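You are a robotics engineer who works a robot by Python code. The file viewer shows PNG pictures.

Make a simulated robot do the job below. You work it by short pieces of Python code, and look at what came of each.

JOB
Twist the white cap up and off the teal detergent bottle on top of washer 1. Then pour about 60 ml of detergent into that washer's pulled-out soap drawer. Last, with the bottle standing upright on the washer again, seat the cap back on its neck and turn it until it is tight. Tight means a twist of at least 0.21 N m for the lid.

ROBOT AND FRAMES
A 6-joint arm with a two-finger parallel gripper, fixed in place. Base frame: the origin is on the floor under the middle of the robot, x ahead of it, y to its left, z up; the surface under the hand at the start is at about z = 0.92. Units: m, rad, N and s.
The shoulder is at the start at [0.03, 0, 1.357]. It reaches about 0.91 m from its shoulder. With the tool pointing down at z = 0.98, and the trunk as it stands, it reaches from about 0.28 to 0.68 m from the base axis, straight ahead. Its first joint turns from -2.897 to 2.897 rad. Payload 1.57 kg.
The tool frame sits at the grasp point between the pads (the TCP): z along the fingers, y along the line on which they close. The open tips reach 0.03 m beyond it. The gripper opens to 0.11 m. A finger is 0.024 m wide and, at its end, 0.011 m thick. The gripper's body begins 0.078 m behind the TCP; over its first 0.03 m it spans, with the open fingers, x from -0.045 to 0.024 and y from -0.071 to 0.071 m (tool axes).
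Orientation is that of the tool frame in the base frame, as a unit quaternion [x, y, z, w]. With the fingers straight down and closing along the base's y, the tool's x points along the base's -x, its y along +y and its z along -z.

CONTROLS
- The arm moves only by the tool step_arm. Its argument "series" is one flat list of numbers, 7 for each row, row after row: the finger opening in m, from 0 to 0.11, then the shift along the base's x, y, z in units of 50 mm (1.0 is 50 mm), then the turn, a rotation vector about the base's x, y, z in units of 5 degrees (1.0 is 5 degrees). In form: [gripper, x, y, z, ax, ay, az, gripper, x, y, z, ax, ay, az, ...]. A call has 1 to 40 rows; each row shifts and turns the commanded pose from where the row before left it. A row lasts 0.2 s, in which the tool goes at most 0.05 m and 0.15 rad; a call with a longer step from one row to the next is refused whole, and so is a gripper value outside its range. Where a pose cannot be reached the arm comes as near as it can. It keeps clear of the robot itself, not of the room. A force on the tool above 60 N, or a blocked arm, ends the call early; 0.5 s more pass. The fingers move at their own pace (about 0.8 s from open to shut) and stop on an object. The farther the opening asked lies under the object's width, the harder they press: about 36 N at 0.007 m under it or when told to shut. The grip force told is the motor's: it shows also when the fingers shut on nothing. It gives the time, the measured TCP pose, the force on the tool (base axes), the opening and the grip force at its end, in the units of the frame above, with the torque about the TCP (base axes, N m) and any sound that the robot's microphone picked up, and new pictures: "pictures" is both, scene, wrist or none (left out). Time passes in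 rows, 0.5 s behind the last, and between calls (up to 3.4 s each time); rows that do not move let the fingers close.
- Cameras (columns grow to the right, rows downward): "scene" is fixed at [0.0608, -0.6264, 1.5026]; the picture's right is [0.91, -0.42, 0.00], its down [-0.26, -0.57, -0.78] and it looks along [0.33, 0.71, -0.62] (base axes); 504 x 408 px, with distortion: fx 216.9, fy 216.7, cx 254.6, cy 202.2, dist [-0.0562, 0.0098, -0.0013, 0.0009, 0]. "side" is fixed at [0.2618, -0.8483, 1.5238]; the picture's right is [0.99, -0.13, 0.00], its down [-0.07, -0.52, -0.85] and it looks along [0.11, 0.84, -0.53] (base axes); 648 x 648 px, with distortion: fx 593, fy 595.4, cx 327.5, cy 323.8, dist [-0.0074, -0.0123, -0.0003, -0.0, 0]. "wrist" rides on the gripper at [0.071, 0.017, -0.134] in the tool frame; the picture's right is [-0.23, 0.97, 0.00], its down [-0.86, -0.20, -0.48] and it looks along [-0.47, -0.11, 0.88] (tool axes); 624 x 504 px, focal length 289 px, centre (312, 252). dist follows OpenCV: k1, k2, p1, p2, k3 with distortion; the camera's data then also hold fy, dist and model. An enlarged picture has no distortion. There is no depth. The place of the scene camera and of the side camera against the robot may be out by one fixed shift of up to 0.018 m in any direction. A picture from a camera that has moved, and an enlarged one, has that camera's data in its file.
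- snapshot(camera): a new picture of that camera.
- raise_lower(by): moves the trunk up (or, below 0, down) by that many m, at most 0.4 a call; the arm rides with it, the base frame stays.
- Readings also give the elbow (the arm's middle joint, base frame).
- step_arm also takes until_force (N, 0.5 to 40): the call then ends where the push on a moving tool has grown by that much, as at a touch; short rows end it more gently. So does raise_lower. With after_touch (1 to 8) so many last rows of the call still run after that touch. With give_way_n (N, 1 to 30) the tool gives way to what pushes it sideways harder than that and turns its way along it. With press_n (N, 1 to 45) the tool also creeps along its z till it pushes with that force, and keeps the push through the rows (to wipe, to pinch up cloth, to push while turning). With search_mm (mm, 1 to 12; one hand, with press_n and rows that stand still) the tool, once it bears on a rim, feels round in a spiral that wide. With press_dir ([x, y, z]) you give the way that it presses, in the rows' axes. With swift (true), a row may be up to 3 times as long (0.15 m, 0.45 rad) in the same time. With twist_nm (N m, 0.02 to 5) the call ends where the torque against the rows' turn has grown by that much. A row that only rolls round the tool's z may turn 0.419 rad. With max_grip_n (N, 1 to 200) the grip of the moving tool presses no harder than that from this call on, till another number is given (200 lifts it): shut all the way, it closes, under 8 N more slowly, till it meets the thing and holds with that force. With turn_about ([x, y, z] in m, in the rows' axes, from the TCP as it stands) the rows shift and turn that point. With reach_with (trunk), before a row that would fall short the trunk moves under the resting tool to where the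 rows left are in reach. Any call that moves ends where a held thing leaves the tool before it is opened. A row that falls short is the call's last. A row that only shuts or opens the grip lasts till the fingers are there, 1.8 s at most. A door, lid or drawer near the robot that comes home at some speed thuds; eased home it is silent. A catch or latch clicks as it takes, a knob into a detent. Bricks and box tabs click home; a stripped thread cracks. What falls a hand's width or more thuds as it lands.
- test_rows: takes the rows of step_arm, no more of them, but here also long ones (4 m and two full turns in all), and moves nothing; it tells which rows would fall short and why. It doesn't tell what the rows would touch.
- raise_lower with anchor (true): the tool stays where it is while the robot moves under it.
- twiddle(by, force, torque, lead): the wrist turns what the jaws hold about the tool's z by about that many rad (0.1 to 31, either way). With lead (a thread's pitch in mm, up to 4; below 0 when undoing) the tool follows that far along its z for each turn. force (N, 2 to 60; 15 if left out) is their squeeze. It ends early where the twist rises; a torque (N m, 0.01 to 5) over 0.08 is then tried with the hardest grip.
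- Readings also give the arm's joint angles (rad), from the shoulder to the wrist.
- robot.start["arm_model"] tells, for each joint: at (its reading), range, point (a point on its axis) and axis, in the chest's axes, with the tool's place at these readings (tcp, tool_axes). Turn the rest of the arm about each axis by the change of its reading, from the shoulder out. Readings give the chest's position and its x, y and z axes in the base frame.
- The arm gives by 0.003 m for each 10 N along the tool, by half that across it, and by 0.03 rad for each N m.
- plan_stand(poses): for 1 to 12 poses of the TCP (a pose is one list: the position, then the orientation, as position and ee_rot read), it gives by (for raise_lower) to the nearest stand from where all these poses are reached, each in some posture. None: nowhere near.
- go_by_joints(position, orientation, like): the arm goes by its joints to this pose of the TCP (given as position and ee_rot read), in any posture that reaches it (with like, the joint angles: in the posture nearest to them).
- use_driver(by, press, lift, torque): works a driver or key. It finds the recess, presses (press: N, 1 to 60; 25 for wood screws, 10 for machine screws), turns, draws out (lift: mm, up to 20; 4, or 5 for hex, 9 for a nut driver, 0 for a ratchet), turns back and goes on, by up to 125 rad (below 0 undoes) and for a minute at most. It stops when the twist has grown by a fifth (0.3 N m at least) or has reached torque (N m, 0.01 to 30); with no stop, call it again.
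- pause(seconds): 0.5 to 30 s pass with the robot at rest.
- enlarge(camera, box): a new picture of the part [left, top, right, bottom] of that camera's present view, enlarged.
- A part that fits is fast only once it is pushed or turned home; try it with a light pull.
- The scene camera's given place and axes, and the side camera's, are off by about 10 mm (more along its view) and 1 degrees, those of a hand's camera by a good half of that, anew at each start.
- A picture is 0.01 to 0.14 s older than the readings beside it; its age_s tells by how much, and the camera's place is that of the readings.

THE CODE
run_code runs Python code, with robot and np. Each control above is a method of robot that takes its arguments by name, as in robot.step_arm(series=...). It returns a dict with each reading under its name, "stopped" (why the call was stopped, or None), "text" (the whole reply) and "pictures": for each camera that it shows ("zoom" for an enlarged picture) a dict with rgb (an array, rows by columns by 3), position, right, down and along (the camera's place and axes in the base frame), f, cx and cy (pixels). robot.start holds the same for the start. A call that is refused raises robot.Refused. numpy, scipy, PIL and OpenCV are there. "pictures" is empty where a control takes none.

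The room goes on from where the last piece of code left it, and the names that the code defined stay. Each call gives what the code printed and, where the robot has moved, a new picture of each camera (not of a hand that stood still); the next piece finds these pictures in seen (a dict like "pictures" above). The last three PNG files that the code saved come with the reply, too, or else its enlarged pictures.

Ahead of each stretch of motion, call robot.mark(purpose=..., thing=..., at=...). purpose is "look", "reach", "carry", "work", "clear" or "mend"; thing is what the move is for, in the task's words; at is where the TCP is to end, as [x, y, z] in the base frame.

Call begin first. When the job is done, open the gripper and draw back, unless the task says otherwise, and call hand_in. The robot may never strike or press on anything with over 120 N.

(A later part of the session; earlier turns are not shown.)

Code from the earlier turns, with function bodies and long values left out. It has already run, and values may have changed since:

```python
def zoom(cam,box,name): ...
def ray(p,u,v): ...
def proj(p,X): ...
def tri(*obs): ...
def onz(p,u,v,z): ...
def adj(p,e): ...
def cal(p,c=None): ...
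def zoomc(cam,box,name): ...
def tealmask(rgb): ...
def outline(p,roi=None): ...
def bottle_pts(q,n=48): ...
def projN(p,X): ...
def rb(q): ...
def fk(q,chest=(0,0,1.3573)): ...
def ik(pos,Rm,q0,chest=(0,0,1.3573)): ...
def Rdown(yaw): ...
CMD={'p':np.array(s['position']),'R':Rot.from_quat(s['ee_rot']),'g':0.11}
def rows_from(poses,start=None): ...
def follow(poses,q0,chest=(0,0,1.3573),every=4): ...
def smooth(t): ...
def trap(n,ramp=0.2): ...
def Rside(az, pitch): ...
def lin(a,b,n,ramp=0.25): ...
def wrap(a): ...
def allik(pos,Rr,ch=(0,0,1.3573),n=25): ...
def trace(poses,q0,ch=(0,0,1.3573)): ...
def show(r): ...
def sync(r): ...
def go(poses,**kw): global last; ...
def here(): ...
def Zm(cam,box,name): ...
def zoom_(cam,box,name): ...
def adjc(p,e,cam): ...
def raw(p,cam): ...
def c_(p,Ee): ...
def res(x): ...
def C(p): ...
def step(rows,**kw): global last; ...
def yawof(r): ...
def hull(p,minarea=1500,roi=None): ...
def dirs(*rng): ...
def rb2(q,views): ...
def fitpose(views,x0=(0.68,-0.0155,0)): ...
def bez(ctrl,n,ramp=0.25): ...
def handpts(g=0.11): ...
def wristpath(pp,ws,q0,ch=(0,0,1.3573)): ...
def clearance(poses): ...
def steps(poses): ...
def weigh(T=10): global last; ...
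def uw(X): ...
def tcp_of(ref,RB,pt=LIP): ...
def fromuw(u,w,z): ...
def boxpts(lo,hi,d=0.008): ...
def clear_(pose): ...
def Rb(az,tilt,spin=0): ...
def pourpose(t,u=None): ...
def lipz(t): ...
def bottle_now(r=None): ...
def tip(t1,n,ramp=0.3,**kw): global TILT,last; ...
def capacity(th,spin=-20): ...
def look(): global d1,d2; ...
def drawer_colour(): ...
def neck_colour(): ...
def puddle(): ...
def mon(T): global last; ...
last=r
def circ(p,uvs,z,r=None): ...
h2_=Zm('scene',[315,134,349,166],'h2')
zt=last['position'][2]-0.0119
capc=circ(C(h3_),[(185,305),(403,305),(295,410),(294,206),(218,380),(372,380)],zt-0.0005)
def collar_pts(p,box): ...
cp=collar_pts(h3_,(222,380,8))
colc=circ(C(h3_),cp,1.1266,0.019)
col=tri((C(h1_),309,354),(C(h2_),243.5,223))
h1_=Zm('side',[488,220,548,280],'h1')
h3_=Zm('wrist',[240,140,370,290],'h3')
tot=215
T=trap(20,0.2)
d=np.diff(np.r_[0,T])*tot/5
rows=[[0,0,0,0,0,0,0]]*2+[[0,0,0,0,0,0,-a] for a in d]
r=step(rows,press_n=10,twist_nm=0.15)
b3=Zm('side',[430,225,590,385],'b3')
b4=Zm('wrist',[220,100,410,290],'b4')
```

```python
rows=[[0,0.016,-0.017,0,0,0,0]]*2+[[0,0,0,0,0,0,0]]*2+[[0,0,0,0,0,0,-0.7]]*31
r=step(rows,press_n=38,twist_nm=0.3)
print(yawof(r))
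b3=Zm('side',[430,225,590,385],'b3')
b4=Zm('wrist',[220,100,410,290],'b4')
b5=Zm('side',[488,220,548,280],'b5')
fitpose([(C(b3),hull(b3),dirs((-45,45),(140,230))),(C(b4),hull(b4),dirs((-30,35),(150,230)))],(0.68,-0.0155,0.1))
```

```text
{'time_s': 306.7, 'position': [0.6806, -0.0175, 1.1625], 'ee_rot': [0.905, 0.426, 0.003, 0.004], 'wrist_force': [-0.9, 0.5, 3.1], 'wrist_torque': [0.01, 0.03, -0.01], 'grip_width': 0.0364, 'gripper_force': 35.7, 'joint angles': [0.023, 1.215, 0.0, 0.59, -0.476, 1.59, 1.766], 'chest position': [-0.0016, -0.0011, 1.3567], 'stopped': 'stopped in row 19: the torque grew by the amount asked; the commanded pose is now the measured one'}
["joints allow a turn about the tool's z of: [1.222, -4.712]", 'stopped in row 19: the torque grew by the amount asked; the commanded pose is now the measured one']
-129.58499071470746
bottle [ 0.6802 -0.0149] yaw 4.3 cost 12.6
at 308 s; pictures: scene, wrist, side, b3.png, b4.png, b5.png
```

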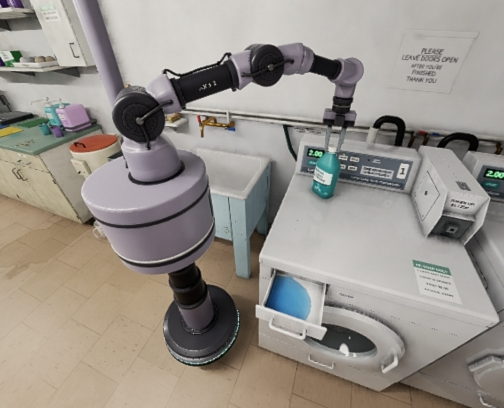

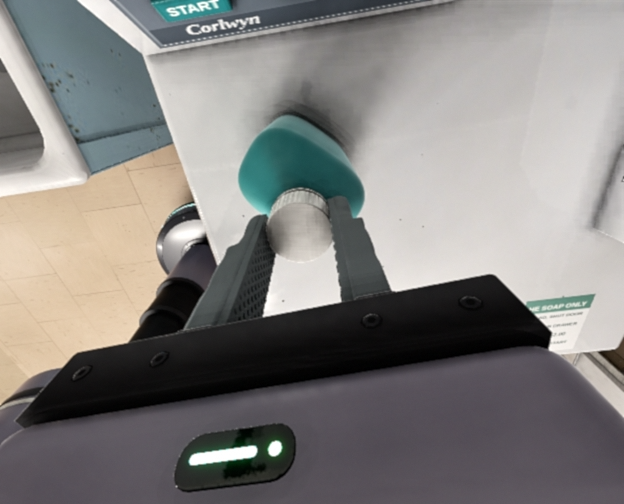

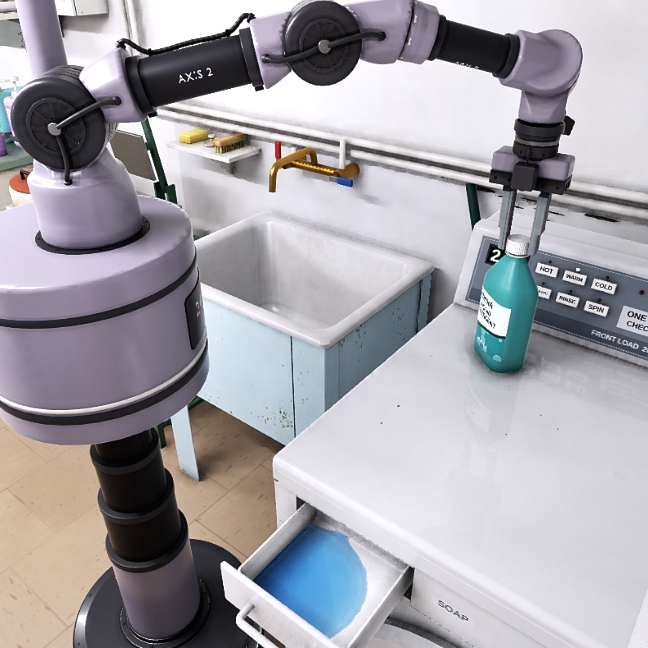

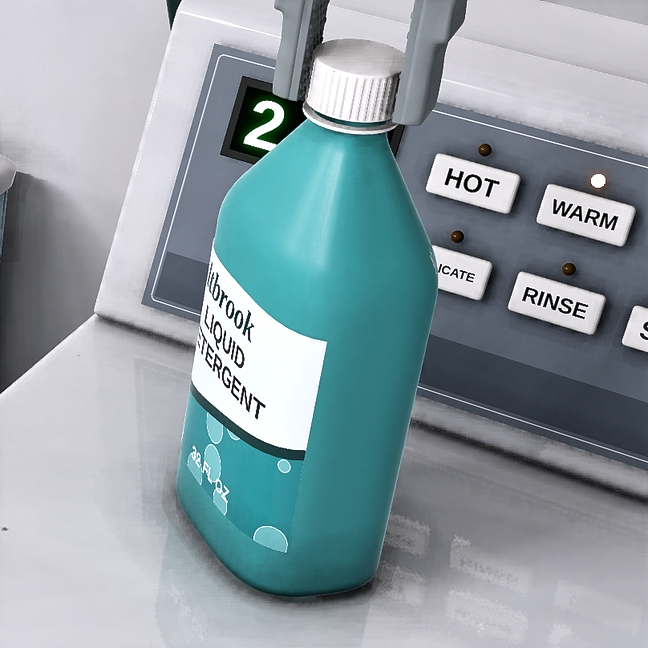

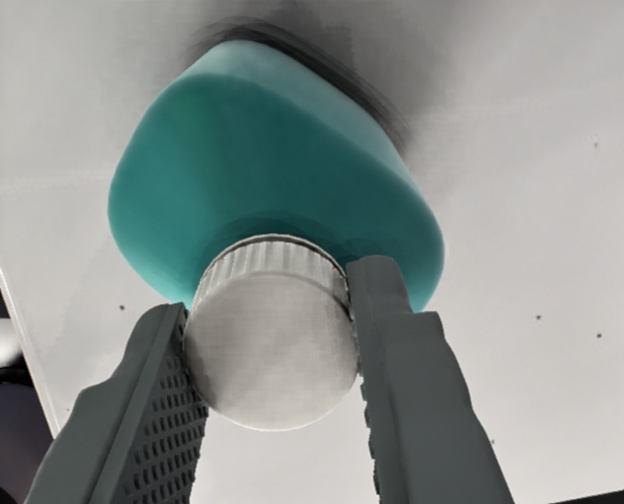

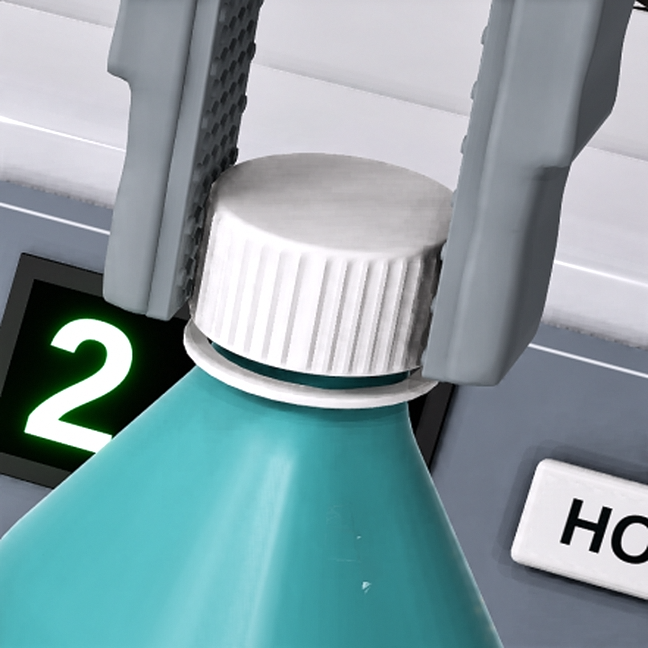

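```python
rows=[[0,0,0,0,0,0,0]]*4+[[0,0,0,0,0,0,-0.3]]*5
r=step(rows,press_n=30)
print(yawof(r))
b3=Zm('side',[430,225,590,385],'b3')
b4=Zm('wrist',[220,100,410,290],'b4')
fitpose([(C(b3),hull(b3),dirs((-45,45),(140,230))),(C(b4),hull(b4),dirs((-30,35),(150,230)))],(0.68,-0.0155,0.1))
```

```text
{'time_s': 309.8, 'position': [0.6811, -0.0167, 1.1623], 'ee_rot': [0.927, 0.374, 0.004, 0.004], 'wrist_force': [-0.5, 1.3, 29.9], 'wrist_torque': [0.0, 0.25, 0.41], 'grip_width': 0.0364, 'gripper_force': 35.3, 'joint angles': [0.023, 1.213, 0.0, 0.595, -0.471, 1.58, 1.887], 'chest position': [-0.003, 0.0005, 1.3577], 'stopped': None}
["joints allow a turn about the tool's z of: [1.047, -4.887]"]
-136.0552580545993
bottle [ 0.6803 -0.0146] yaw 2.4 cost 14.5
at 310 s; pictures: scene, wrist, side, b3.png, b4.png
```

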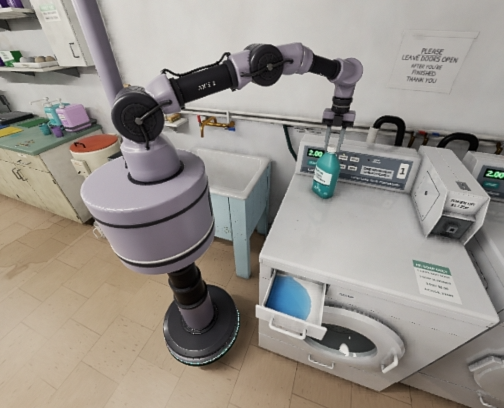

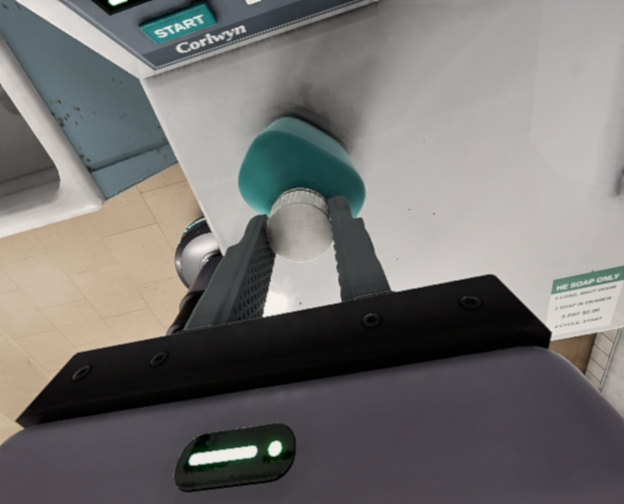

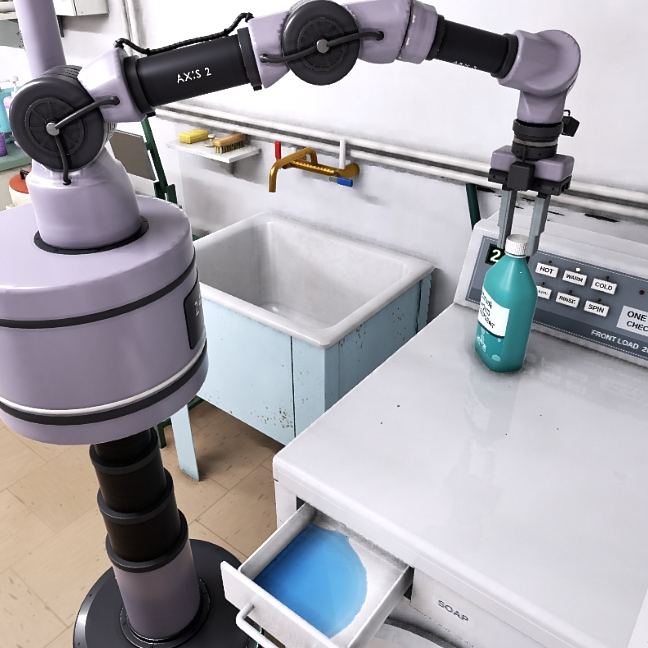

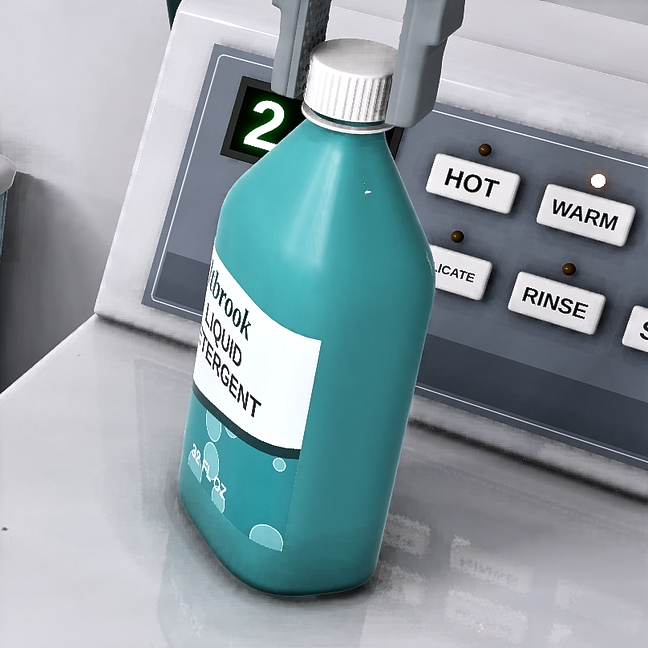

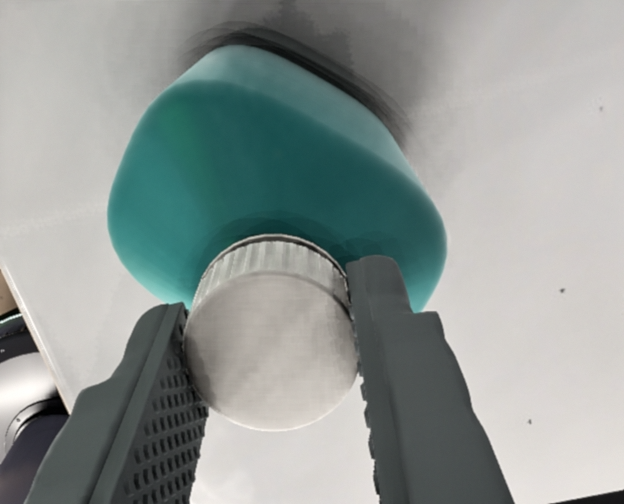

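```python
OUTP=np.array([0.60,-0.07,1.30])
robot.mark(purpose='clear',thing='white cap',at=[float(x) for x in OUTP])
r=step([[0,0,0,0,0,0,0]]*4,press_n=1)
if r['wrist_force'][2]<8:
    r=step([[0.07,0,0,0,0,0,0]])
    p0=CMD['p'].copy();R0=CMD['R']
    pp,T=bez([p0,p0+[0,0,0.08],p0+[0,0,0.12],OUTP],9,0.3)
    poses=[(0.07+0.04*min(1,2*t),p,R0) for p,t in zip(pp,T)]
    t=robot.test_rows(series=rows_from(poses))['text'];print(t);assert 'every row' in t
    r=go(poses)
    k1=Zm('side',[488,225,548,285],'k1')
    k2=Zm('side',[430,215,648,433],'k2')
    k3=Zm('scene',[225,240,415,408],'k3')
```

```text
{'time_s': 311.6, 'position': [0.6829, -0.0153, 1.1613], 'ee_rot': [0.93, 0.368, 0.002, 0.002], 'wrist_force': [-2.0, 0.7, 2.3], 'mean force': [-1.5, 1.45, 9.02], 'wrist_torque': [0.08, 0.07, 0.05], 'grip_width': 0.0364, 'gripper_force': 36.0, 'joint angles': [0.024, 1.215, 0.0, 0.586, -0.475, 1.595, 1.89], 'chest position': [0.0004, 0.0005, 1.3558], 'stopped': None}
["joints allow a turn about the tool's z of: [1.047, -4.887]"]
{'time_s': 312.4, 'position': [0.6824, -0.017, 1.1619], 'ee_rot': [0.93, 0.368, 0.001, 0.001], 'wrist_force': [-0.1, -1.0, 0.2], 'mean force': [-0.38, 0.71, 1.3], 'wrist_torque': [0.01, 0.01, 0.0], 'grip_width': 0.0704, 'gripper_force': 0.1, 'joint angles': [0.024, 1.22, 0.0, 0.576, -0.478, 1.6, 1.887], 'chest position': [0.0008, 0.0003, 1.3559], 'stopped': None}
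["joints allow a turn about the tool's z of: [1.047, -4.887]"]
every row is in reach
{'time_s': 314.7, 'position': [0.6013, -0.0693, 1.2995], 'ee_rot': [0.93, 0.369, 0.003, 0.006], 'wrist_force': [-0.4, 0.2, -0.1], 'wrist_torque': [0.0, 0.01, 0.02], 'grip_width': 0.11, 'gripper_force': 0.0, 'joint angles': [0.117, 0.733, 0.0, 1.093, -0.464, 1.555, 1.815], 'chest position': [-0.001, 0.0013, 1.3568], 'stopped': None}
["joints allow a turn about the tool's z of: [1.047, -4.712]"]
at 315 s; pictures: scene, wrist, side, k1.png, k2.png, k3.png
```

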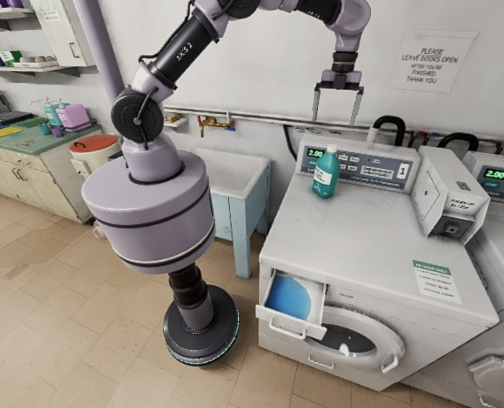

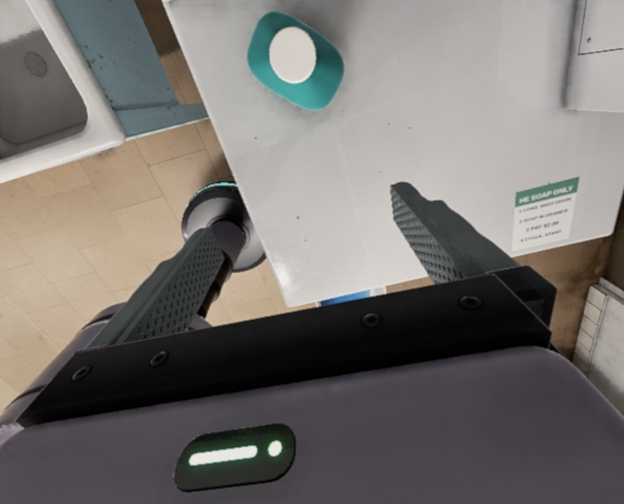

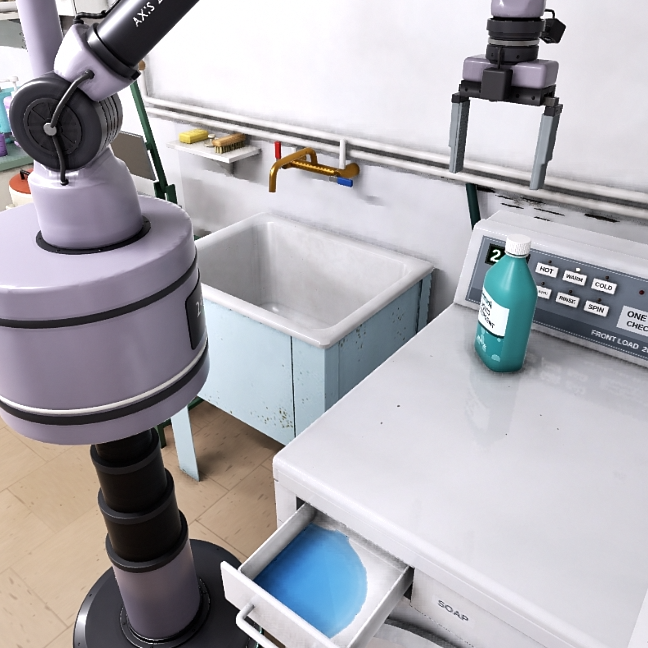

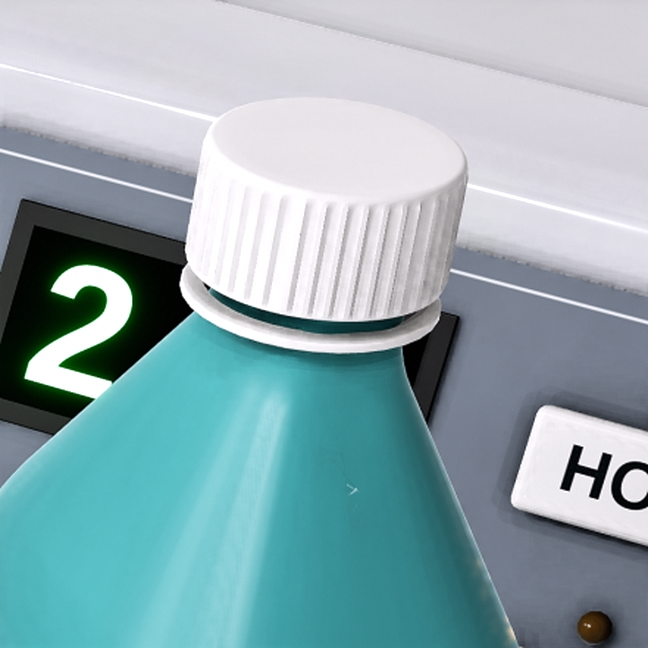

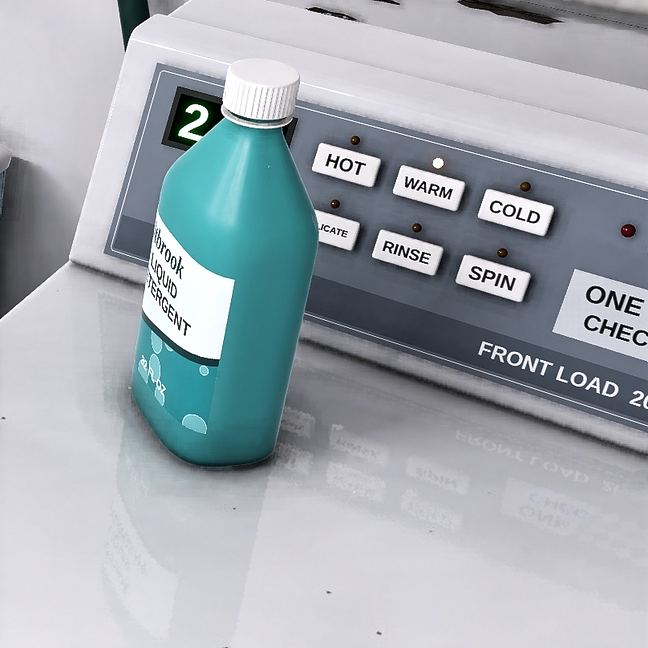

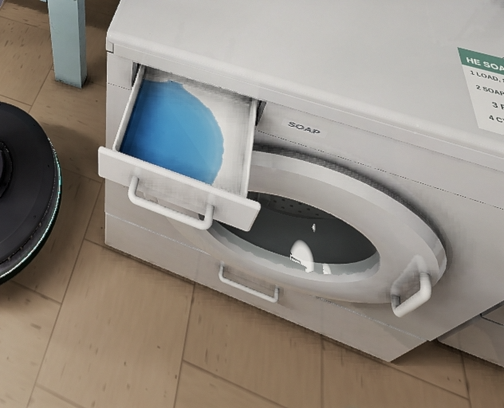

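Request:
hand_in()

```text
Handed in.
```

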